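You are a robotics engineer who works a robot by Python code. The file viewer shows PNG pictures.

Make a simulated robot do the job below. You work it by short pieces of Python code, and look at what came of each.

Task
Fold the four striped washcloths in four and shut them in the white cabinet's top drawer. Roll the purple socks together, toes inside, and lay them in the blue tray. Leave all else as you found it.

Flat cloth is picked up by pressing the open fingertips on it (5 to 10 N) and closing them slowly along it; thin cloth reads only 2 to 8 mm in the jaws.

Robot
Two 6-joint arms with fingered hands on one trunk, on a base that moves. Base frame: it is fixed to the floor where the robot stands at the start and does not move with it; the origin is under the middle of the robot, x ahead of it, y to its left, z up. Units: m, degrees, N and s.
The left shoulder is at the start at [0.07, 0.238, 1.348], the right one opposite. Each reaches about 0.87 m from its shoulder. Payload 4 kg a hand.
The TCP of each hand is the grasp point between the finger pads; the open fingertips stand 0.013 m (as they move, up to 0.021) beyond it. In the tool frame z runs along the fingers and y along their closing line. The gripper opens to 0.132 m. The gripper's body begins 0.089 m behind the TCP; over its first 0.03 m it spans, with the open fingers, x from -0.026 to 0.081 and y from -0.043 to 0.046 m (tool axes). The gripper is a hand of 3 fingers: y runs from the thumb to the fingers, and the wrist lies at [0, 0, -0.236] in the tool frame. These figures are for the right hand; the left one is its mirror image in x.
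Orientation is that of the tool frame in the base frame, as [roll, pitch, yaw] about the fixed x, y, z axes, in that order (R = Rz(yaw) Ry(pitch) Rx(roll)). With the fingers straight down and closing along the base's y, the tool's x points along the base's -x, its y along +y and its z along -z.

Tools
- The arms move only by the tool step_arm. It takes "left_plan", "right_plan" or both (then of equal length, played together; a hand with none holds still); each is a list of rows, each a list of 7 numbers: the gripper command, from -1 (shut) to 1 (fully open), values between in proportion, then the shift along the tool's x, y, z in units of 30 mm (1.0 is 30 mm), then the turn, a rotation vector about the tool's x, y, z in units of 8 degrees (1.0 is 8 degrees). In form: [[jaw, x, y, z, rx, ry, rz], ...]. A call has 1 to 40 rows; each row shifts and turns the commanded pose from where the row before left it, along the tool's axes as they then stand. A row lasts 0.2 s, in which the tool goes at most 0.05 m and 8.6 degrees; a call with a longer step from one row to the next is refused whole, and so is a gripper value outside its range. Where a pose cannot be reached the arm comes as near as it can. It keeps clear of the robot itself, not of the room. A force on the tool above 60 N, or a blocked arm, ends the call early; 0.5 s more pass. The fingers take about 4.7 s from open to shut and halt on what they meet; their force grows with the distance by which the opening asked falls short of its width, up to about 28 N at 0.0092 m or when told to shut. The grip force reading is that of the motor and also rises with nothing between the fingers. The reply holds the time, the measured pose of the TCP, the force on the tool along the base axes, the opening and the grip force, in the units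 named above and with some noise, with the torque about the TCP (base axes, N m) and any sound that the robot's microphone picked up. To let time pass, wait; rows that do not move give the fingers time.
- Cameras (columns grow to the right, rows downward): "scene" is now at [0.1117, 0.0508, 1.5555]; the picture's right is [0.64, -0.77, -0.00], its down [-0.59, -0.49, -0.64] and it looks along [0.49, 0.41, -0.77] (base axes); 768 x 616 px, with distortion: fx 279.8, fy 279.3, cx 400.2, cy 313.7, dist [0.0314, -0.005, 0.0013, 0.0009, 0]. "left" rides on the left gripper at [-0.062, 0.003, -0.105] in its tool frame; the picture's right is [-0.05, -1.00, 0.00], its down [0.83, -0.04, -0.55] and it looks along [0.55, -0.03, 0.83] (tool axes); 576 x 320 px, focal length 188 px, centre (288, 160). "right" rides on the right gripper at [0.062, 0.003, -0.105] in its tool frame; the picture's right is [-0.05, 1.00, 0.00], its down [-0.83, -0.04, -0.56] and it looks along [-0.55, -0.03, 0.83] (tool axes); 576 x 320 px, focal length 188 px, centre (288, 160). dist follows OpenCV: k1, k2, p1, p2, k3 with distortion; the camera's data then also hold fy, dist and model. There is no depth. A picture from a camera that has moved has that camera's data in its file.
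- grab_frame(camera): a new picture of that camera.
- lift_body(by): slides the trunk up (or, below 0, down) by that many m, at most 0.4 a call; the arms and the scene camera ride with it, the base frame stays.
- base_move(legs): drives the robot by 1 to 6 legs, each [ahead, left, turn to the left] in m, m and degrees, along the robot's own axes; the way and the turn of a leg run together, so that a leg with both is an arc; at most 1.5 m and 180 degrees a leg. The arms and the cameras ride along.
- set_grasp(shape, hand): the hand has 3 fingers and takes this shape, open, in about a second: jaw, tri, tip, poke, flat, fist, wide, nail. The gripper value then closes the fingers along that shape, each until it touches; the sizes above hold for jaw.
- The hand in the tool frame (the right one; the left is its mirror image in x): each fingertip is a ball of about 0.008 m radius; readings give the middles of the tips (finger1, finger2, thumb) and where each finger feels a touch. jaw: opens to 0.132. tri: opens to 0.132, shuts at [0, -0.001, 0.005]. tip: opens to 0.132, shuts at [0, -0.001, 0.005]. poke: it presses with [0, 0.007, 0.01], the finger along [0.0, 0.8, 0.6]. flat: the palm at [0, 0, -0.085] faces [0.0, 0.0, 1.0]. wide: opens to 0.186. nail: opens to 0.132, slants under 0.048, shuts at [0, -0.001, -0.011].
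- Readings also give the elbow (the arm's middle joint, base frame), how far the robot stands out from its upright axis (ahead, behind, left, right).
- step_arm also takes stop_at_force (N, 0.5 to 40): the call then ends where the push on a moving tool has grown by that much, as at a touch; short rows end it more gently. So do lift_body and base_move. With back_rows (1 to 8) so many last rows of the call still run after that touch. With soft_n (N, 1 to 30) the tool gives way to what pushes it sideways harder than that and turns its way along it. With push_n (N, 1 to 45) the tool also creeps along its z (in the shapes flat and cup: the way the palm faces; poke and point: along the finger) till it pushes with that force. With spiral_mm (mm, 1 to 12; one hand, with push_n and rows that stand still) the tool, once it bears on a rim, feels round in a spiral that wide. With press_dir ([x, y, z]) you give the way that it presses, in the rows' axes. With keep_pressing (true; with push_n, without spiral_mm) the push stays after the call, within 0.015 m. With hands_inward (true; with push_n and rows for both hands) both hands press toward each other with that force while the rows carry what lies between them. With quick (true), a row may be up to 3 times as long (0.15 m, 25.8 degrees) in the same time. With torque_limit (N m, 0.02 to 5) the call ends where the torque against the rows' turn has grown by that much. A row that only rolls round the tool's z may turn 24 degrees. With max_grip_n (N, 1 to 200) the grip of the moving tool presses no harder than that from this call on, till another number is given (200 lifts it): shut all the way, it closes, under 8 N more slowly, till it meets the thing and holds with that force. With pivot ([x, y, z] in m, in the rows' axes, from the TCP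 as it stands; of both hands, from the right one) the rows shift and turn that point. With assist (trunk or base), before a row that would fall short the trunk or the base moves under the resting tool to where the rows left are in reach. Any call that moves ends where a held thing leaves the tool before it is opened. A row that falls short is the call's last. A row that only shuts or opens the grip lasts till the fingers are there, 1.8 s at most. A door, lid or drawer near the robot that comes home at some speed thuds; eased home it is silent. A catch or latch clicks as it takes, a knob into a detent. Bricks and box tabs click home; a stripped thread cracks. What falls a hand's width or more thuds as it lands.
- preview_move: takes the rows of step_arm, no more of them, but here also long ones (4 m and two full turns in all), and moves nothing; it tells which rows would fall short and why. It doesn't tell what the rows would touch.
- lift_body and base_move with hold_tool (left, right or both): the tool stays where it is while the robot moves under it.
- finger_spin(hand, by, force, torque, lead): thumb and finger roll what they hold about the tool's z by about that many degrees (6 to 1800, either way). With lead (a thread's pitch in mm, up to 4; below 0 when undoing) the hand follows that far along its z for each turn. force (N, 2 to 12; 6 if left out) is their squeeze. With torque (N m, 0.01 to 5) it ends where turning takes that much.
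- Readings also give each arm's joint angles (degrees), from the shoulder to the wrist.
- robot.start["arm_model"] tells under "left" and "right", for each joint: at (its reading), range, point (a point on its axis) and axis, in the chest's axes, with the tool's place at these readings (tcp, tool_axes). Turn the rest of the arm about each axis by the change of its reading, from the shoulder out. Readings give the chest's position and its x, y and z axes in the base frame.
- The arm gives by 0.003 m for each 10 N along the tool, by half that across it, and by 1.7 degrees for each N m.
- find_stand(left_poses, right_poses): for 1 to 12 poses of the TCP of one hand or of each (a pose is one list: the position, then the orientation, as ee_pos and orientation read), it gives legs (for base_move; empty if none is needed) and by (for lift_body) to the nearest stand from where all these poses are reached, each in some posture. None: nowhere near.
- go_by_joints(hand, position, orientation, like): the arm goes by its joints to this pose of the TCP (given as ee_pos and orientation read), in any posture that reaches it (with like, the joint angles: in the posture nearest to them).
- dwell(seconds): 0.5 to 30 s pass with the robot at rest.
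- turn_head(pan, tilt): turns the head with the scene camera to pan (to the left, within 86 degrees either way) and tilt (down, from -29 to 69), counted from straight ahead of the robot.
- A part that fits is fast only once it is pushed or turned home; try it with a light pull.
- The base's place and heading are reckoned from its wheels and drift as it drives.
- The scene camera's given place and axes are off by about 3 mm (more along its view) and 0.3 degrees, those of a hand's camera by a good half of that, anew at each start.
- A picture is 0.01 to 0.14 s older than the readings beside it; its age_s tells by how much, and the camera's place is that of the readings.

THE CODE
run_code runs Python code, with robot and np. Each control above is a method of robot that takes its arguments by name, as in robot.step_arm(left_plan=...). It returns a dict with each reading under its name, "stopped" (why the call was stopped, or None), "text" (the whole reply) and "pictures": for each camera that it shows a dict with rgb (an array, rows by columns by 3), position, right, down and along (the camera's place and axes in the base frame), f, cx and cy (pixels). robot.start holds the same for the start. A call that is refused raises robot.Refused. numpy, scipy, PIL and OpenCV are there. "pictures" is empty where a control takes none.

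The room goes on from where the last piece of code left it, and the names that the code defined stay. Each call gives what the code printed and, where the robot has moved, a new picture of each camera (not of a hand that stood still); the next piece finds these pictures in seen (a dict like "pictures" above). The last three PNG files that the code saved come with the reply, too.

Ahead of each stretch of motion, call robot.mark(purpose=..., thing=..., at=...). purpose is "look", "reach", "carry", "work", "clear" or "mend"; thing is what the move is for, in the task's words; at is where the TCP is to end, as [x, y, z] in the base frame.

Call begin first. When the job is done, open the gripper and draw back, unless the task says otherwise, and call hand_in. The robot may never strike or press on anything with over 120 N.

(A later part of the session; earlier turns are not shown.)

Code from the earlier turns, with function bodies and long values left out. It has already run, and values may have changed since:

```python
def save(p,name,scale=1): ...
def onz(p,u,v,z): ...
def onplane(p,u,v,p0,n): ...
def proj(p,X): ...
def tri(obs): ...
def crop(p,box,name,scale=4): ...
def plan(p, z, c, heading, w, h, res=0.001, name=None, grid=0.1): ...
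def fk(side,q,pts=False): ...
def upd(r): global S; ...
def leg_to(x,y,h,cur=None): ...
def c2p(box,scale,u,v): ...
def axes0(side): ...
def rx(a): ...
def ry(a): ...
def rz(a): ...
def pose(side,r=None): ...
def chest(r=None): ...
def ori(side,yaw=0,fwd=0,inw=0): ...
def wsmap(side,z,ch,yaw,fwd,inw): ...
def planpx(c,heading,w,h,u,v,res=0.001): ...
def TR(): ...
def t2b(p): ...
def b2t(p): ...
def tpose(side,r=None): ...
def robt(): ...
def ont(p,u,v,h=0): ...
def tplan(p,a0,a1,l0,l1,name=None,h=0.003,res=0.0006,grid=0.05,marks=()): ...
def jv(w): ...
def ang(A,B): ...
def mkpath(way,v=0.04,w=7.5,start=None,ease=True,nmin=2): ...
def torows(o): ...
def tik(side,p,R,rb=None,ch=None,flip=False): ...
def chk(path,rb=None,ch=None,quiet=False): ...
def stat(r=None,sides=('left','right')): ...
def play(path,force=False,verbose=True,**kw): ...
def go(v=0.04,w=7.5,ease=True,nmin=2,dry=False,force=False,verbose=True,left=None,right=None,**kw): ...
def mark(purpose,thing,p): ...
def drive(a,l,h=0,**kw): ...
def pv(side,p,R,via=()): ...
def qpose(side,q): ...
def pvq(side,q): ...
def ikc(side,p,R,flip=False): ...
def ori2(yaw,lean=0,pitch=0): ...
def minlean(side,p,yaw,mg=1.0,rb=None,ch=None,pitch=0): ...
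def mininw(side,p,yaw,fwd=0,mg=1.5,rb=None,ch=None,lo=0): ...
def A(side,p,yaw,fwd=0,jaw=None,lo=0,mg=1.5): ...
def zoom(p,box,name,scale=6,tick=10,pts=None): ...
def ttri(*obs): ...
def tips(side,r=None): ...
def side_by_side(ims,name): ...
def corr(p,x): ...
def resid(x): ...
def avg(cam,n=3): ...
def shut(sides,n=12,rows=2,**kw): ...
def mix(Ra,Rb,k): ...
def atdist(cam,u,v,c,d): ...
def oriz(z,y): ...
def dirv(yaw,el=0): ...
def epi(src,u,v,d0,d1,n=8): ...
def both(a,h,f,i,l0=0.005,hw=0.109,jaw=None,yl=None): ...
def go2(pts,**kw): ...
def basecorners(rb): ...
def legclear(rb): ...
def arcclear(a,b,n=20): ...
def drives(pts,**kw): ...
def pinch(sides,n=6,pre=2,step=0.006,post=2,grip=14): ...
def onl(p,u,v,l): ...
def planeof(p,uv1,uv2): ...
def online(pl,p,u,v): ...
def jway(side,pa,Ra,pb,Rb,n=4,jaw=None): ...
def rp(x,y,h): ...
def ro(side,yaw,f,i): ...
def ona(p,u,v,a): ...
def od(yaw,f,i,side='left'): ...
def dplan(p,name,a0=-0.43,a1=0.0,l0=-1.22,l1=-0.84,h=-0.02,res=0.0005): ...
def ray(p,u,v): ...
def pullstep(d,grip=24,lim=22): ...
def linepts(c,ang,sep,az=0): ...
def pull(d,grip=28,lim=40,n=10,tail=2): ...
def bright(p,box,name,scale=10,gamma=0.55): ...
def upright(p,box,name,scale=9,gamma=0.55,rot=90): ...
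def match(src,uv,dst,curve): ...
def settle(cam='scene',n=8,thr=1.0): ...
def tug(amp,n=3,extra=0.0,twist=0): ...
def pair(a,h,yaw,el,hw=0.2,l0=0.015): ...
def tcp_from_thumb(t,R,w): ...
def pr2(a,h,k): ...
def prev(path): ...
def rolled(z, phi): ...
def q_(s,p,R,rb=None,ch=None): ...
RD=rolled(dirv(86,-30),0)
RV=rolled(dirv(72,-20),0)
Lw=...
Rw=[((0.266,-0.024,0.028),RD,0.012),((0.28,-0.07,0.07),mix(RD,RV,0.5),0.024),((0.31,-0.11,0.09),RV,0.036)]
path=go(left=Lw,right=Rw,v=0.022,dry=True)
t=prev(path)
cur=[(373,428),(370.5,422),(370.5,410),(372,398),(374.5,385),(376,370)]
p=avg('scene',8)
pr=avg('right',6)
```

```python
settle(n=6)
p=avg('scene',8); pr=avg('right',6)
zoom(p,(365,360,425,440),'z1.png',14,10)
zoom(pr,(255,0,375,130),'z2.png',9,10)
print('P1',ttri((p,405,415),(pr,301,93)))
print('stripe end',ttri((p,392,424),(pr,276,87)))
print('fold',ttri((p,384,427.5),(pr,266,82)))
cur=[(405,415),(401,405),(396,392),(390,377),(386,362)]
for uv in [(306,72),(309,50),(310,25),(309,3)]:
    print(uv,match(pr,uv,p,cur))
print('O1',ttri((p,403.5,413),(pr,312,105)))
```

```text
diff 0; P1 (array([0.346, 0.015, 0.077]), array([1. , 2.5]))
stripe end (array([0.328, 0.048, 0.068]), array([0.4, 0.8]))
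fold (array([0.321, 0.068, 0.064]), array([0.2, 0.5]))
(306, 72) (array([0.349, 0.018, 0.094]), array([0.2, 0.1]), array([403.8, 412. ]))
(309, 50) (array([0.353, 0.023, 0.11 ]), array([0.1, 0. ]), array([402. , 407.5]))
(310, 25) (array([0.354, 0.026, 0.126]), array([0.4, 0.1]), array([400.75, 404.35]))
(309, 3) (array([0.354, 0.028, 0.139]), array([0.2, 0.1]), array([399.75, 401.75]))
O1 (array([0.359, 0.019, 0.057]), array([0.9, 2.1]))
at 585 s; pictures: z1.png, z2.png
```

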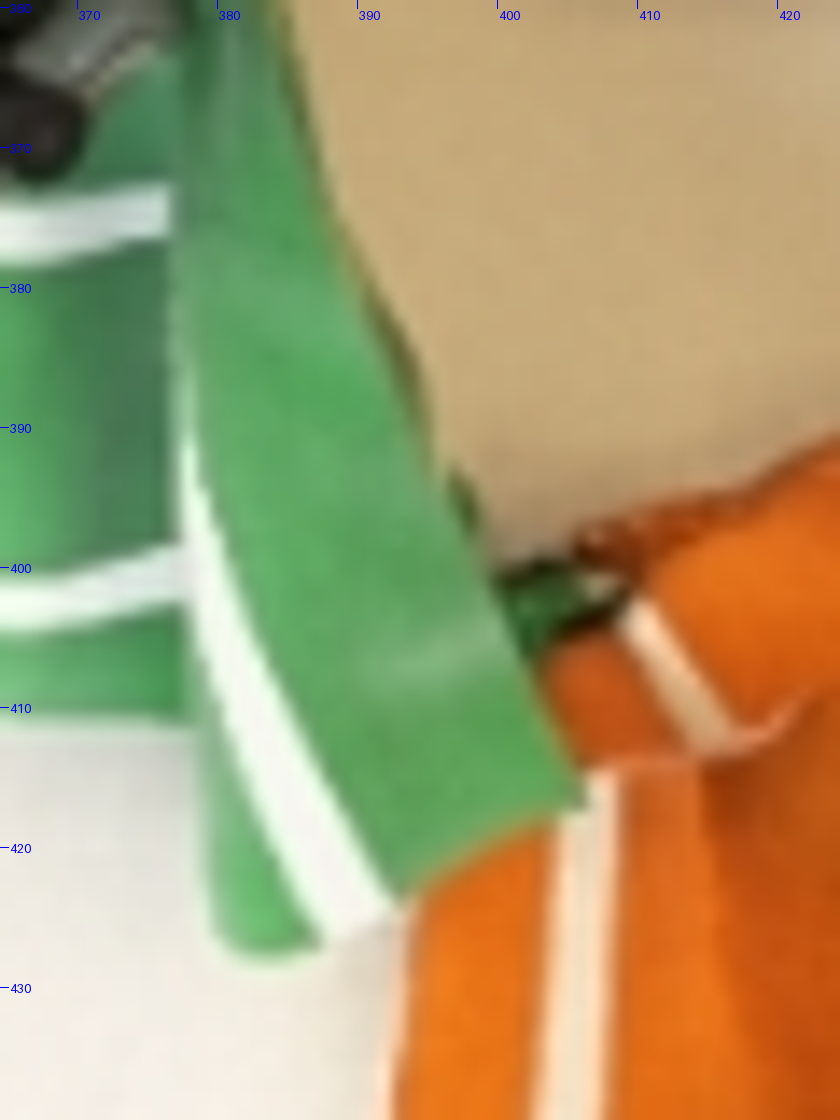

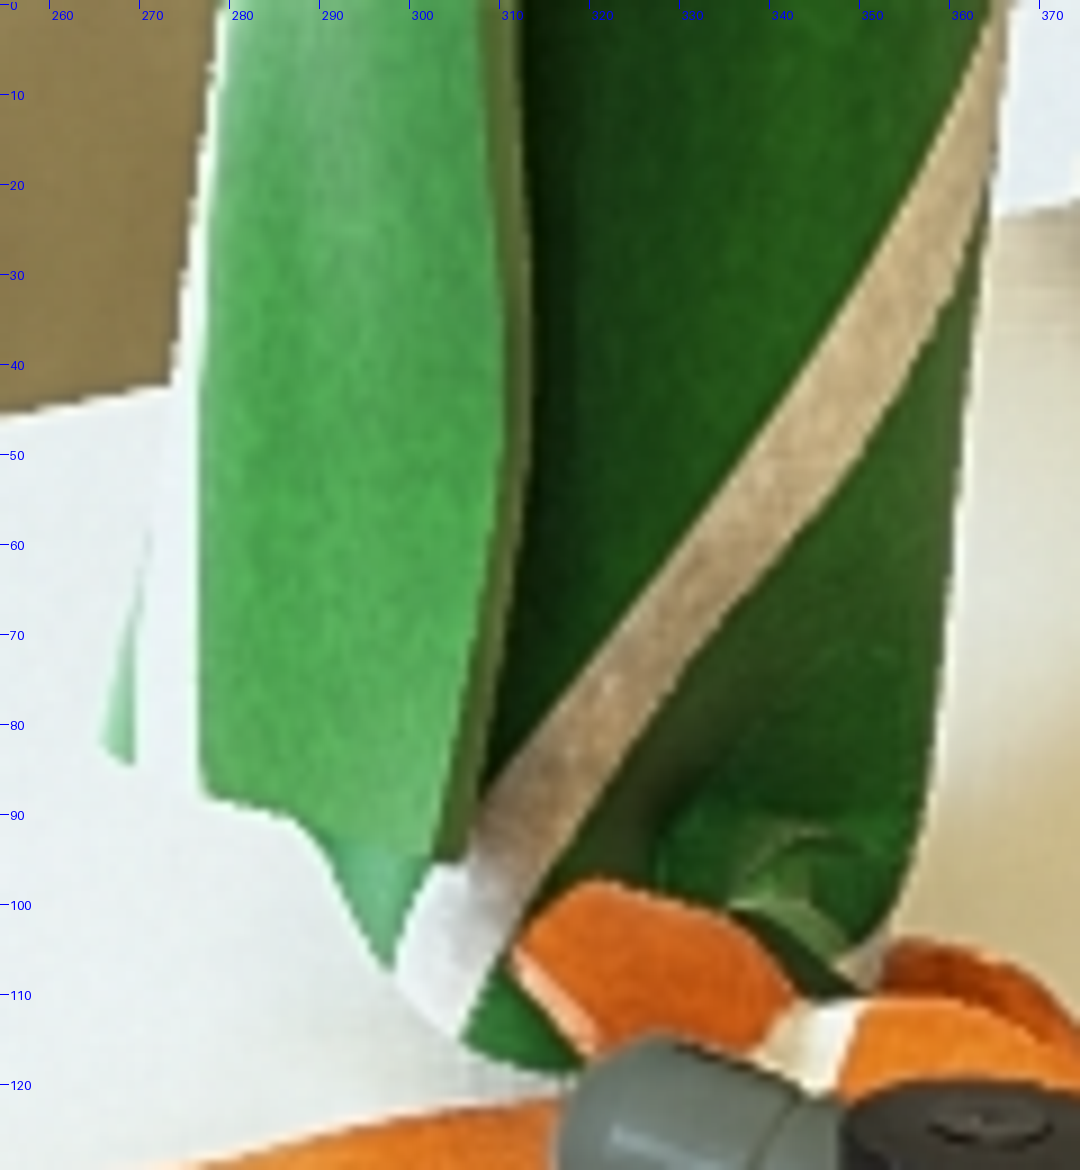

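```python
P1,e=ttri((p,406,417),(pr,304,95)); print(P1,e)
T=P1+0.022*np.array([-0.42,0.89,-0.17])+0.023*np.array([0.15,0.23,0.96]); print(T)
RG=rolled(dirv(102,-6),0)
print(q_('right',T,RG))
Rw=[(T-0.048*RG[:,2],RG,0.03)]
path=go(right=Rw,v=0.02,dry=True); t=prev(path); print(t)
if 'every row is in reach' in t:
    mark('reach','green striped washcloth',T)
    r=play(path)
    p=avg('scene',6); pr=avg('right',4)
    zoom(p,(365,360,465,450),'z1.png',10,10,pts=[T]); save(pr,'r.png',2)
```

```text
[0.345 0.012 0.075] [0.3 0.8]
[0.339 0.037 0.094]
[ 15  -2   0  53  79 -98 -24] m8
right rows 7 min margin 13.1 at row 7 [  17.    3.    0.   51.   82. -101.  -24.] end q [  17.    3.    0.   51.   82. -101.  -24.] max joint step 9 min elbow h 0.25
every row is in reach
right fingertips at the last pose, as now bent (base frame): [[-0.594, 1.039, 0.888], [-0.592, 1.039, 0.864], [-0.576, 0.989, 0.876]]
right rows 7 min margin 13.1 at row 7 [  17.    3.    0.   51.   82. -101.  -24.] end q [  17.    3.    0.   51.   82. -101.  -24.] max joint step 9 min elbow h 0.25
right err mm [-0.  -1.3 -0.3] deg 0.2
right p [ 0.349 -0.011  0.098] F [ 1.2 -0.4 -1.1] w 0.0314 grip 0.0 tip h [0.102 0.077 0.09 ]
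t 587.0 chest 1.345 stopped None ["right joints allow a turn about the tool's z of: [190.0, -140.0]"]
at 587 s; pictures: scene, right, z1.png, r.png
```

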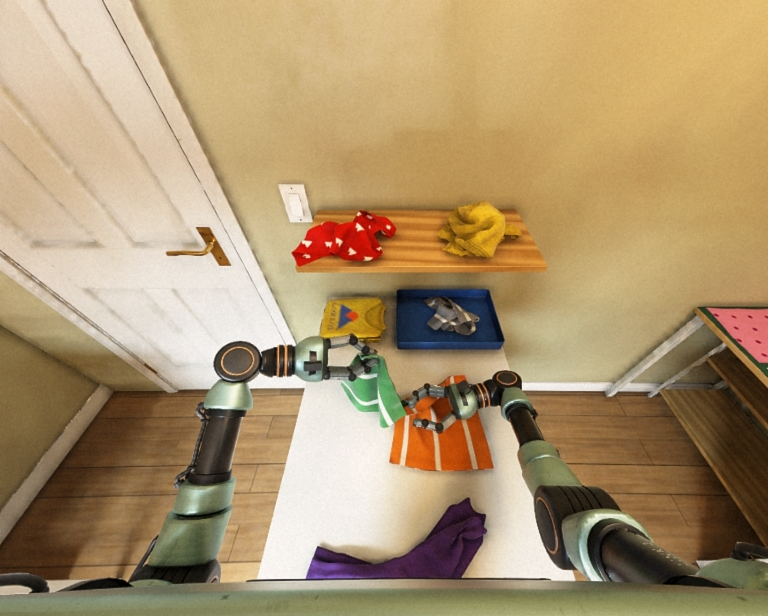

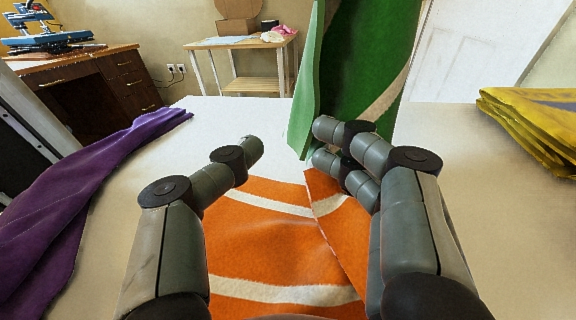

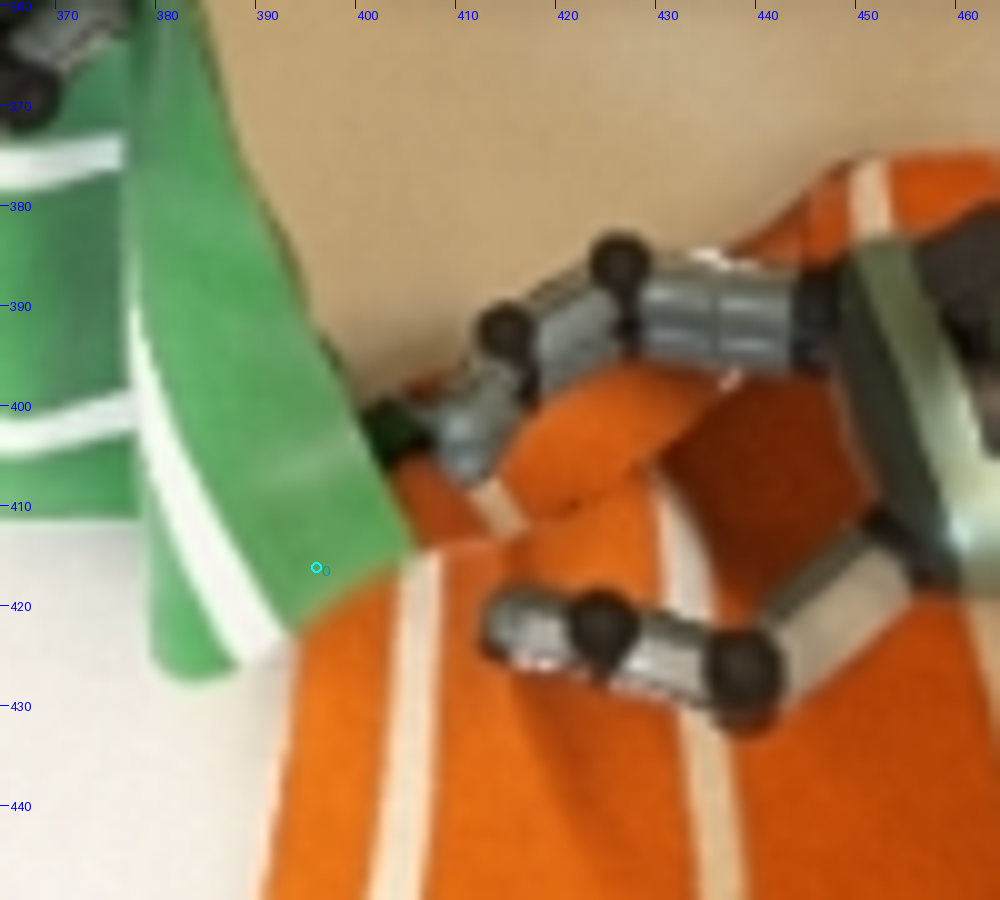

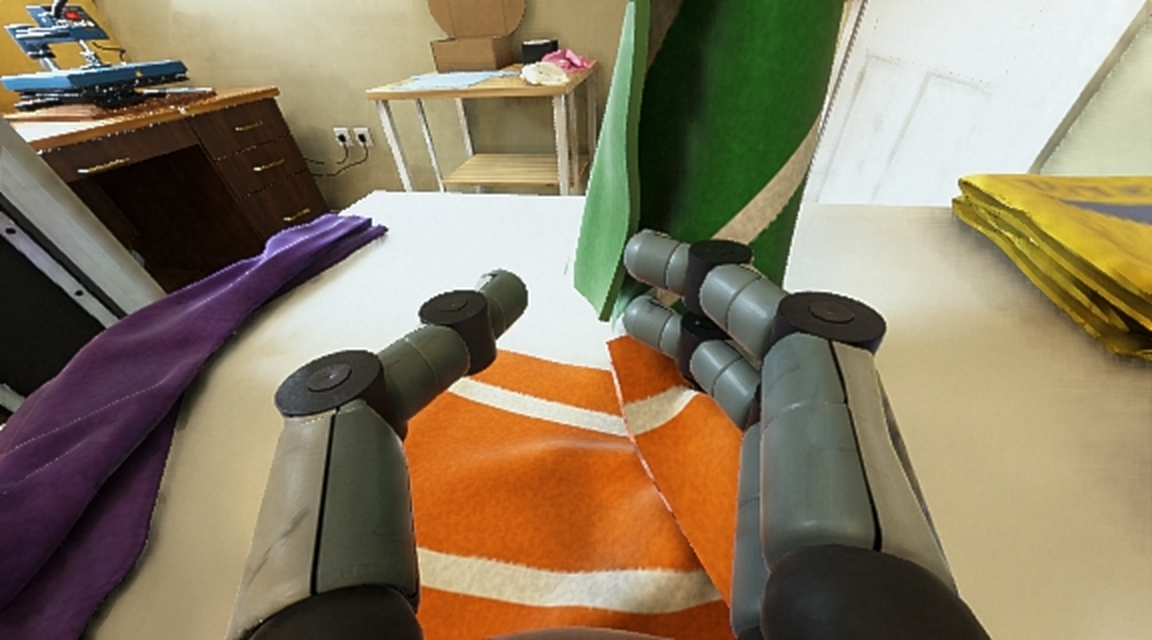

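```python
print(ttri((p,406,415.5),(pr,302,160)))
y=RG[:,1]
Rw=[(T-0.034*RG[:,2]+0.012*y,RG,0.03),(T-0.016*RG[:,2]+0.011*y,RG,0.028),(T+0.004*y,RG,0.022)]
r=go(right=Rw,v=0.012,verbose=False)
pr=avg('right',3); save(pr,'r0.png',2)
shut(('right',),13)
p=avg('scene',6); pr=avg('right',4)
zoom(p,(365,360,465,450),'z1.png',10,10); save(pr,'r.png',2)
```

```text
(array([0.352, 0.013, 0.071]), array([0.8, 2.3]))
right p [0.343 0.038 0.094] F [ 1.5 -0.4 -0.8] w 0.0 grip 12.9 tip h [0.097 0.073 0.086]
t 592.0 chest 1.345 stopped None ['left_mean force: [-3.2, 2.78, -0.45]', 'right_mean force: [0.38, 1.33, -0.96]', "right joints allow a turn about the tool's z of: [190.0, -140.0]"]
at 592 s; pictures: scene, right, r0.png, z1.png, r.png
```

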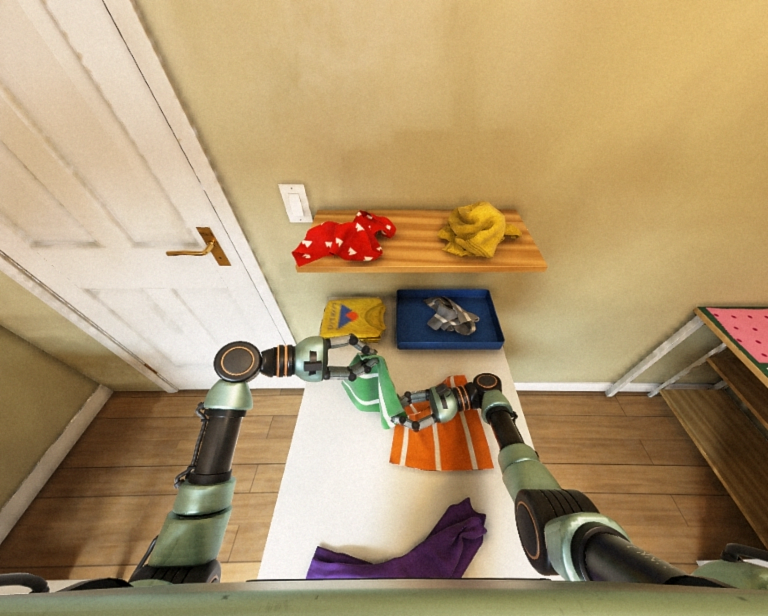

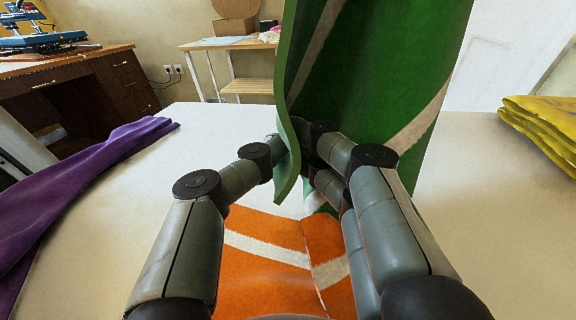

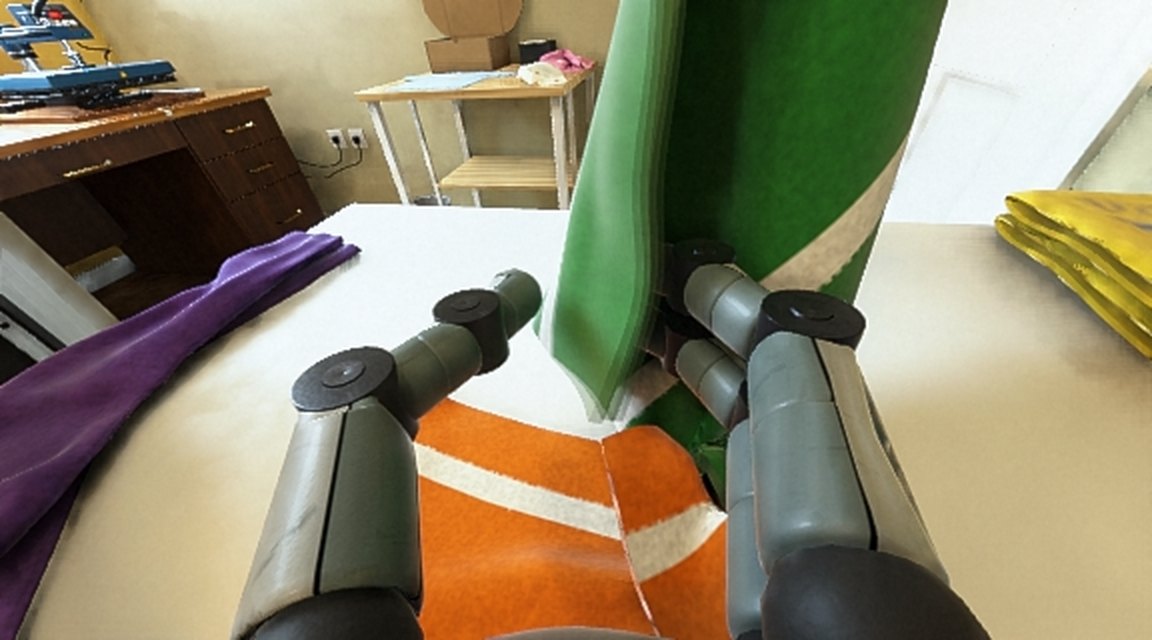

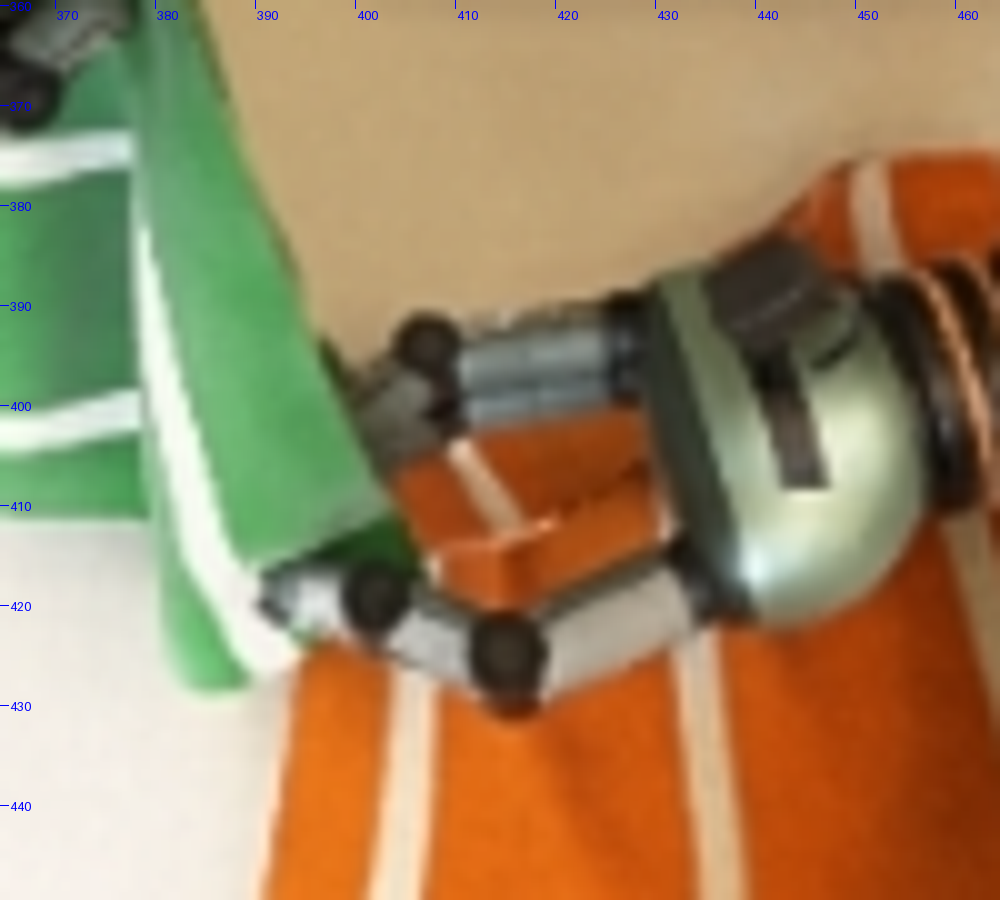

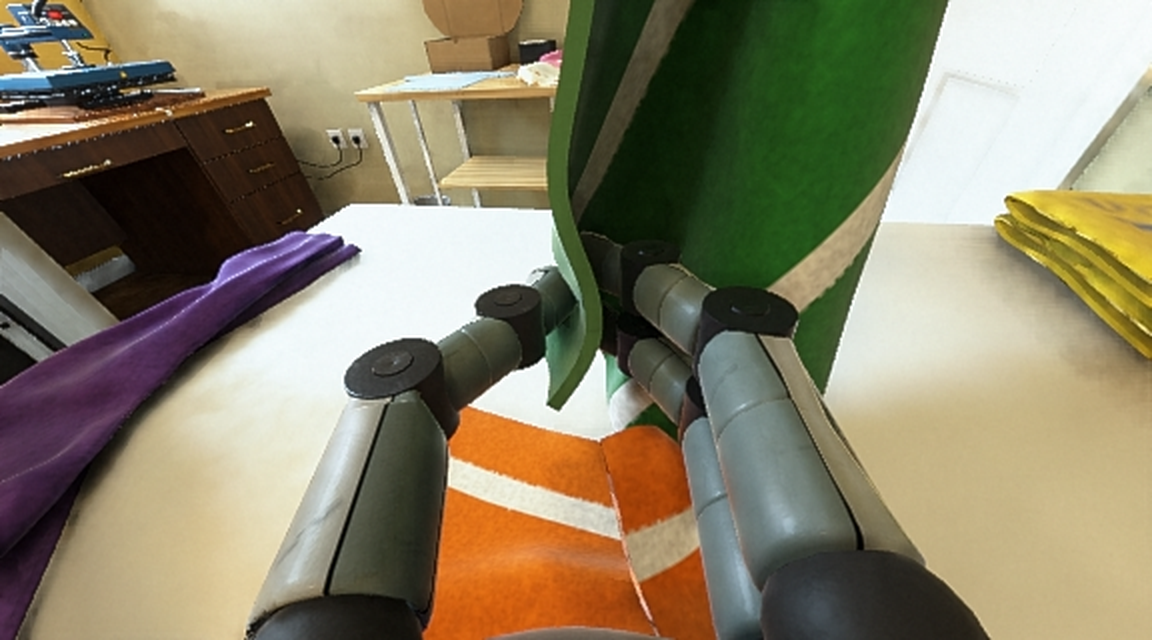

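```python
for z,phi in [(dirv(-80,-25),140),(dirv(-80,-25),155),(dirv(-70,-25),140),(dirv(-85,-20),160)]:
    print(q_('left',(0.37,0.2,0.25),rolled(z,phi)))
Lw=[((0.39,0.135,0.275),rolled(dirv(-76,-20),130),None),((0.375,0.195,0.252),rolled(dirv(-80,-24),142),None)]
Rw=[((0.365,0.012,0.145),rolled(dirv(92,-28),0),None),((0.412,-0.005,0.19),rolled(dirv(82,-48),0),None)]
path=go(left=Lw,right=Rw,v=0.018,dry=True); t=prev(path); print(t)
print([round(float(np.linalg.norm(a[0]-b[0])),3) for a,b in zip(path['left'],path['right'])])
if 'every row is in reach' in t:
    mark('work','green striped washcloth',Rw[-1][0])
    r=play(path); settle(n=8)
    p=avg('scene',6); pr=avg('right',3); pl=avg('left',3)
    zoom(p,(300,330,500,490),'z1.png',6,20); save(pr,'r.png',2); save(pl,'l.png',2)
```

```text
[ -1  34   0 107  96 -78 161] m11
[ -1  34   0 107  96 -78 176] m-4
[ -8  38   0 114  94 -64 167] m5
[  2  32   0 100 101 -84 174] m-2
left rows 10 min margin 9.6 at row 10 [  0.  32.   0. 106.  95. -79. 162.] end q [  0.  32.   0. 106.  95. -79. 162.] max joint step 3 min elbow h 0.25
right rows 10 min margin -0.3 at row 10 [  12.  -10.    0.  102.   33. -104.   20.] end q [  12.  -10.    0.  102.   33. -104.   20.] max joint step 10 min elbow h 0.25
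every row is in reach
left fingertips at the last pose, as now bent (base frame): [[-0.788, 1.027, 1.016], [-0.776, 1.014, 1.032], [-0.783, 1.031, 1.032]]
right fingertips at the last pose, as now bent (base frame): [[-0.605, 1.084, 0.972], [-0.587, 1.082, 0.955], [-0.596, 1.07, 0.965]]
[0.198, 0.194, 0.188, 0.183, 0.181, 0.181, 0.184, 0.189, 0.197, 0.207, 0.213]
left rows 10 min margin 9.6 at row 10 [  0.  32.   0. 106.  95. -79. 162.] end q [  0.  32.   0. 106.  95. -79. 162.] max joint step 3 min elbow h 0.25
right rows 10 min margin -0.3 at row 10 [  12.  -10.    0.  102.   33. -104.   20.] end q [  12.  -10.    0.  102.   33. -104.   20.] max joint step 10 min elbow h 0.25
left err mm [ 0.2  0.4 -0.1] deg 0.3
right err mm [-1.   0.5  0.5] deg 0.3
left p [0.375 0.195 0.252] F [ 3.3  2.5 -0.7] w 0.0 grip 12.8 tip h [0.23  0.246 0.246]
right p [ 0.411 -0.005  0.191] F [-0.1  0.2 -0.3] w 0.0 grip 12.9 tip h [0.185 0.17  0.179]
t 594.6 chest 1.345 stopped None ["left joints allow a turn about the tool's z of: [330.0, -10.0]", "right joints allow a turn about the tool's z of: [150.0, -190.0]"]
diff 0;
at 595 s; pictures: scene, right, left, z1.png, r.png, l.png
```

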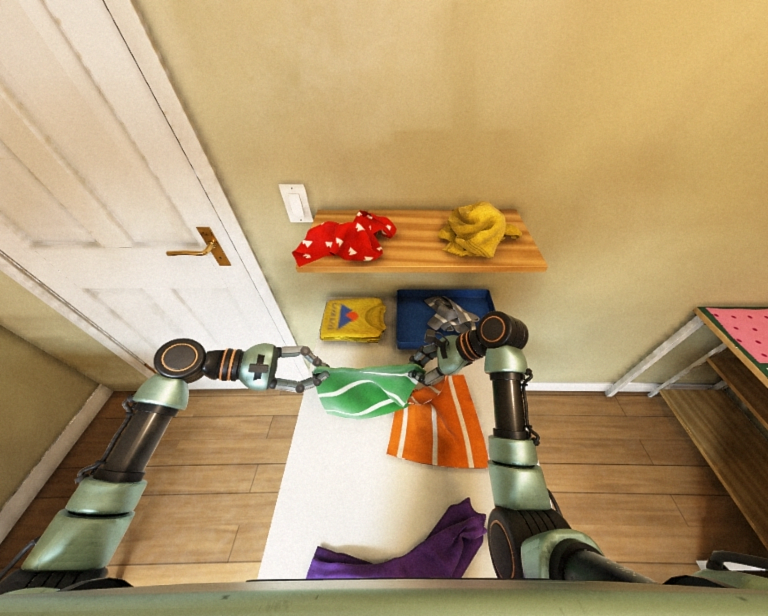

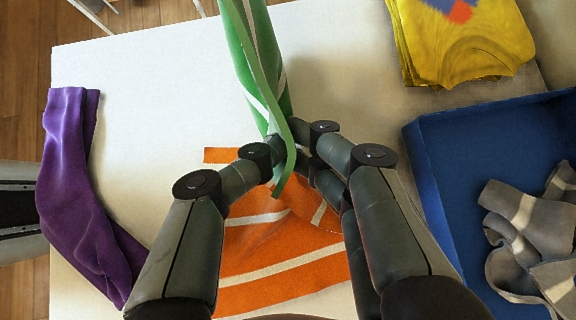

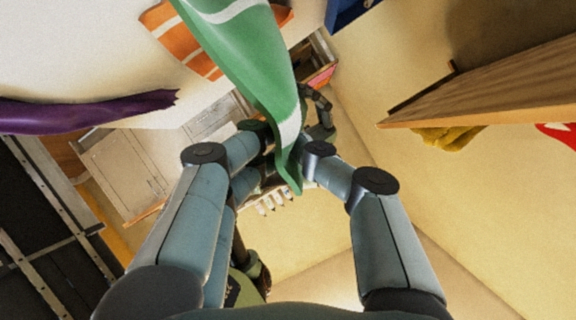

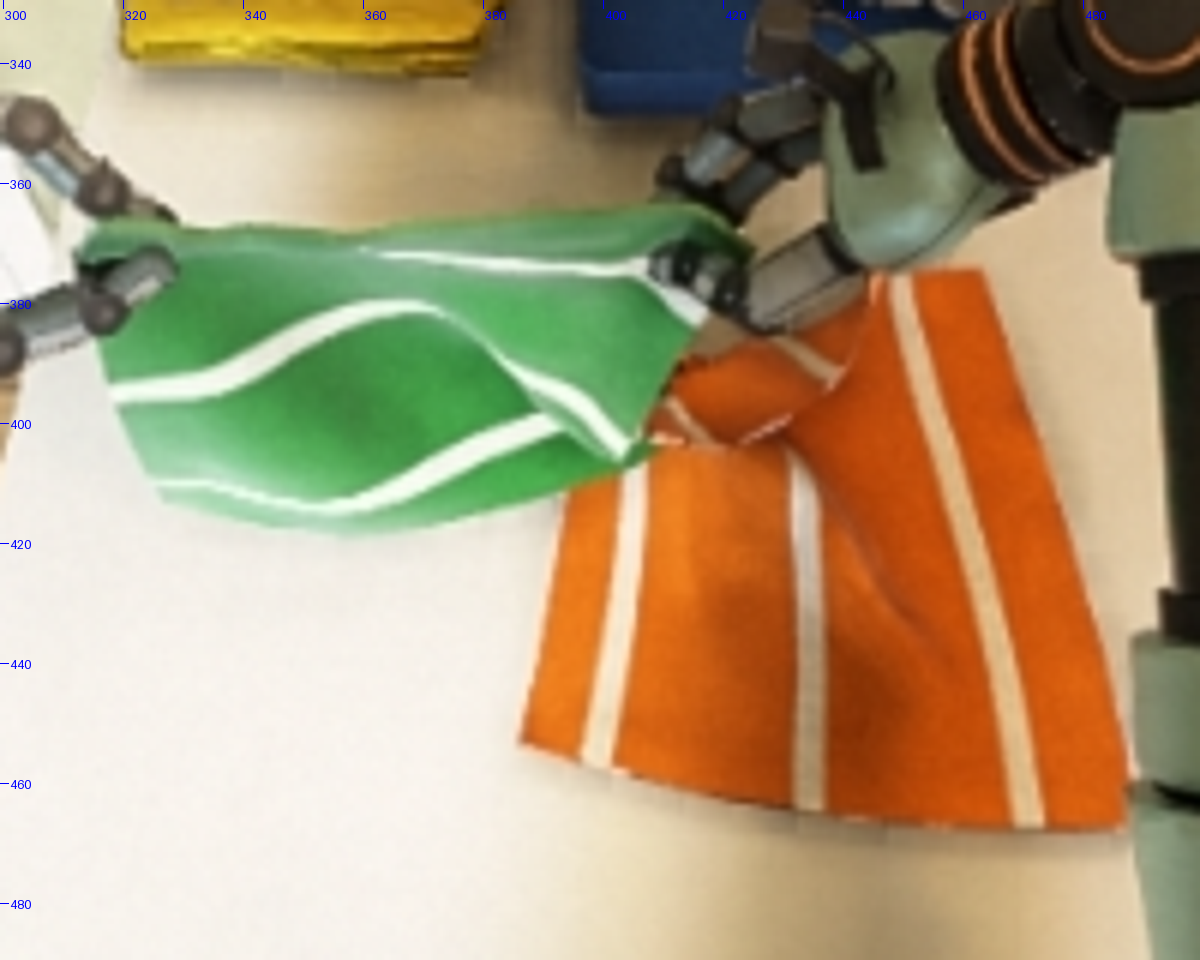

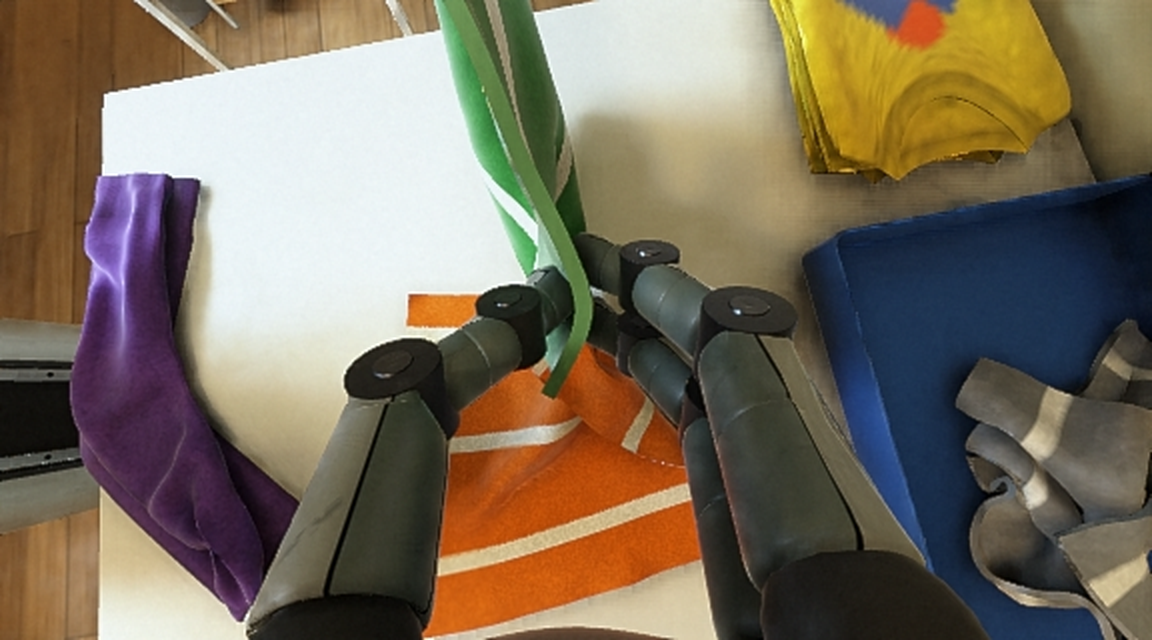

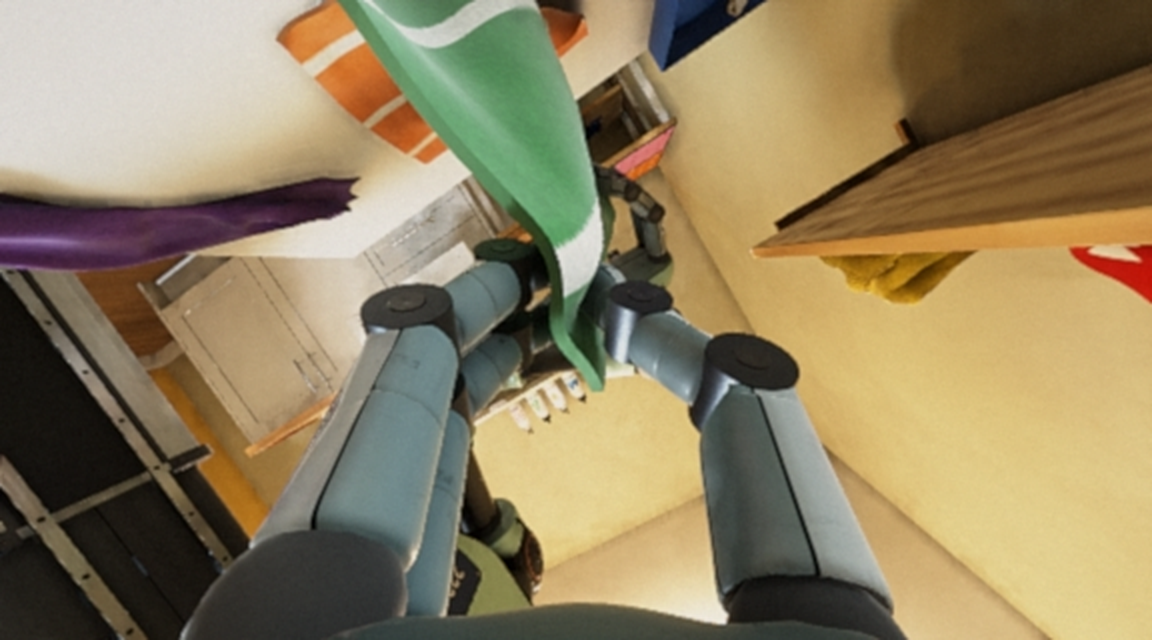

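```python
Lw=[((0.345,0.194,0.25),rolled(dirv(-82,-24),146),None),((0.385,0.205,0.215),rolled(dirv(-78,-27),144),None),((0.45,0.211,0.175),rolled(dirv(-72,-30),140),None),((0.497,0.213,0.125),rolled(dirv(-70,-32),138),None)]
Rw=[((0.405,-0.003,0.187),rolled(dirv(83,-44),3),None),((0.43,0.0,0.172),rolled(dirv(83,-42),6),None),((0.472,0.0,0.15),rolled(dirv(82,-41),8),None),((0.505,0.0,0.12),rolled(dirv(80,-40),8),None)]
path=go(left=Lw,right=Rw,v=0.018,dry=True); t=prev(path); print(t)
print([round(float(np.linalg.norm(a[0]-b[0])),3) for a,b in zip(path['left'],path['right'])])
if 'every row is in reach' in t:
    mark('work','green striped washcloth',Rw[-1][0])
    r=play(path); settle(n=6)
    p=avg('scene',8); pr=avg('right',3); pl=avg('left',3)
    zoom(p,(310,320,500,480),'z1.png',7,20); save(pr,'r.png',2); save(pl,'l.png',2)
```

```text
left rows 15 min margin 6.9 at row 3 [ -5.  36.   0. 110.  98. -77. 165.] end q [ 17.  17.   0.  71.  74. -77. 145.] max joint step 5 min elbow h 0.28
right rows 15 min margin 0.1 at row 1 [  11.   -9.    0.  103.   34. -103.   21.] end q [ 25.  -4.   0.  67.  46. -83.  17.] max joint step 3 min elbow h 0.26
every row is in reach
left fingertips at the last pose, as now bent (base frame): [[-0.82, 1.147, 0.89], [-0.804, 1.136, 0.904], [-0.813, 1.151, 0.905]]
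right fingertips at the last pose, as now bent (base frame): [[-0.616, 1.179, 0.903], [-0.602, 1.173, 0.884], [-0.61, 1.164, 0.896]]
[0.212, 0.213, 0.215, 0.215, 0.214, 0.214, 0.214, 0.214, 0.214, 0.214, 0.214, 0.213, 0.213, 0.213, 0.213, 0.213]
left rows 15 min margin 6.9 at row 3 [ -5.  36.   0. 110.  98. -77. 165.] end q [ 17.  17.   0.  71.  74. -77. 145.] max joint step 5 min elbow h 0.28
right rows 15 min margin 0.1 at row 1 [  11.   -9.    0.  103.   34. -103.   21.] end q [ 25.  -4.   0.  67.  46. -83.  17.] max joint step 3 min elbow h 0.26
left err mm [-0.  -0.9  0.4] deg 0.6
right err mm [ 0.7  1.1 -0. ] deg 0.3
left p [0.497 0.212 0.125] F [ 2.4 -0.4  0.7] w 0.0 grip 12.5 tip h [0.104 0.117 0.119]
right p [0.506 0.001 0.12 ] F [-0.1  2.2 -0.6] w 0.0 grip 13.0 tip h [0.117 0.099 0.11 ]
t 598.8 chest 1.345 stopped None ["left joints allow a turn about the tool's z of: [310.0, -20.0]", "right joints allow a turn about the tool's z of: [150.0, -190.0]"]
diff 0;
at 599 s; pictures: scene, right, left, z1.png, r.png, l.png
```

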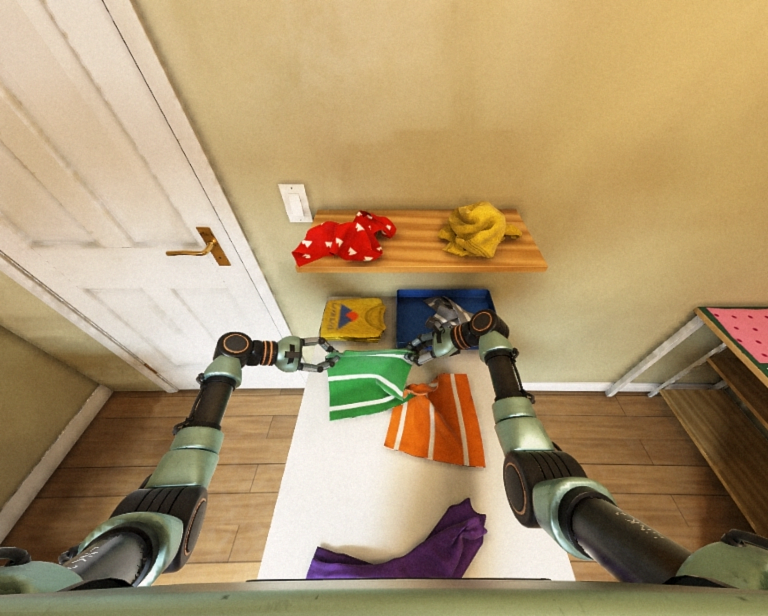

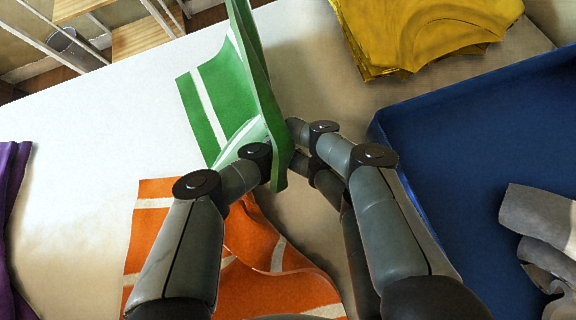

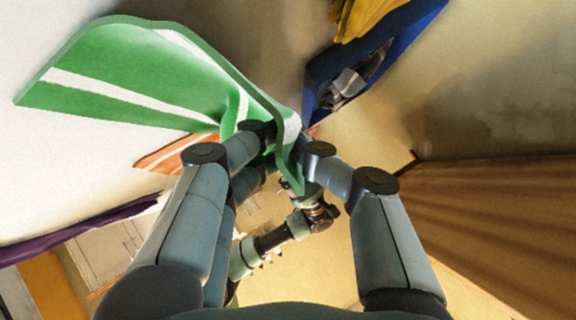

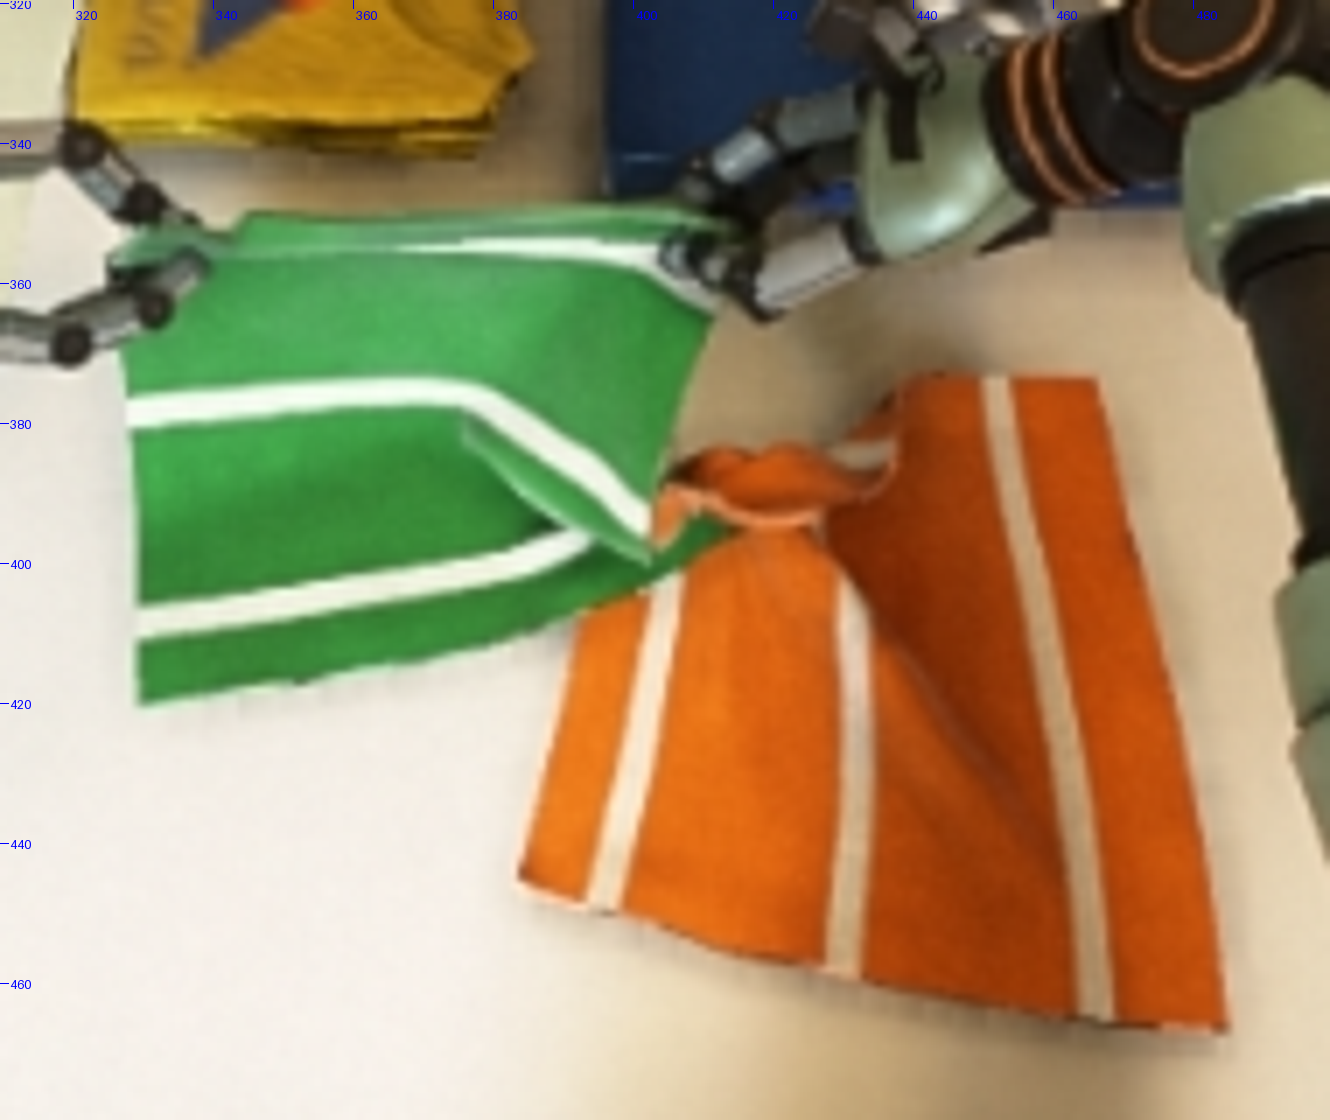

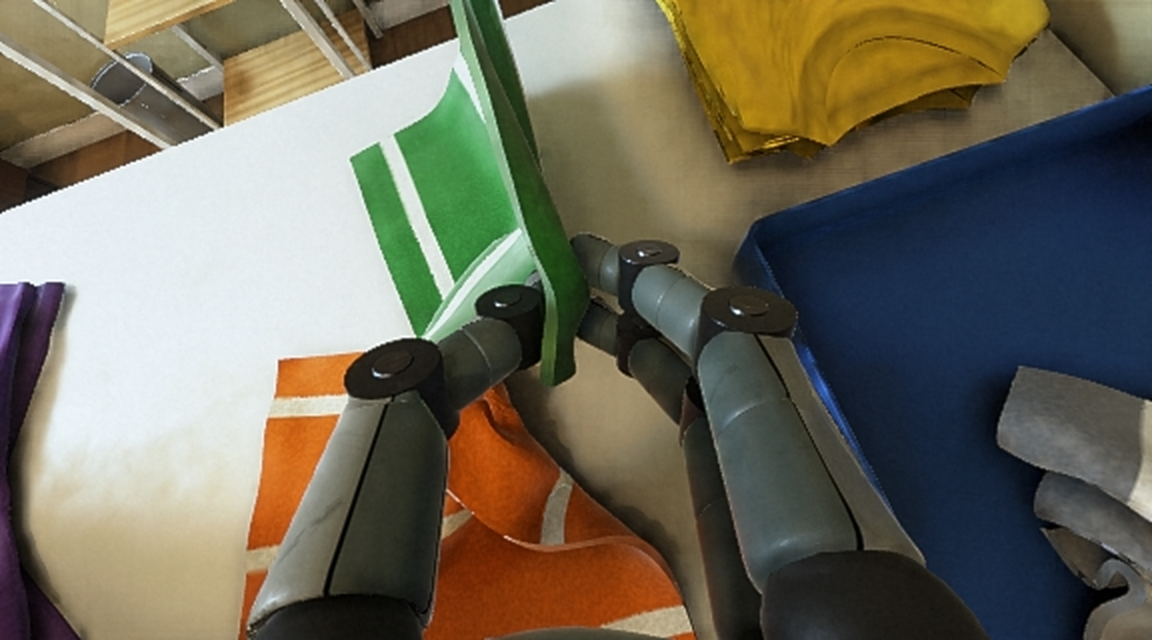

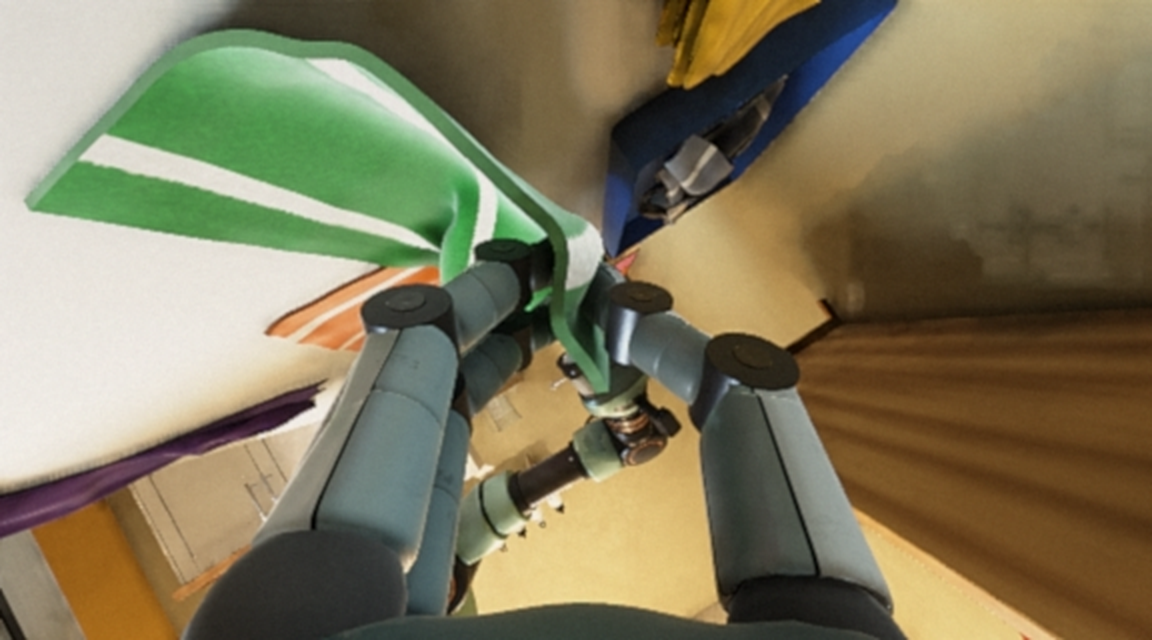

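```python
p=avg('scene',16); pr=avg('right',8); pl=avg('left',8)
zoom(p,(370,365,450,420),'z1.png',16,10)
zoom(pr,(180,140,340,320),'z2.png',6,10)
zoom(pl,(180,70,280,180),'z3.png',9,10)
print('P3',ont(p,329.5,420,0.003),'O2',ont(p,384,445,0.003),'O4',ont(p,485,466.5,0.003),'O5',ont(p,466.5,373.5,0.003))
print(ont(p,413,395,0.01),ont(p,392,407,0.005))
```

```text
P3 [0.366 0.222 0.003] O2 [0.301 0.07  0.003] O4 [ 0.251 -0.182  0.003] O5 [ 0.51  -0.179  0.003]
[ 0.435 -0.01   0.01 ] [0.401 0.05  0.005]
at 599 s; pictures: z1.png, z2.png, z3.png
```

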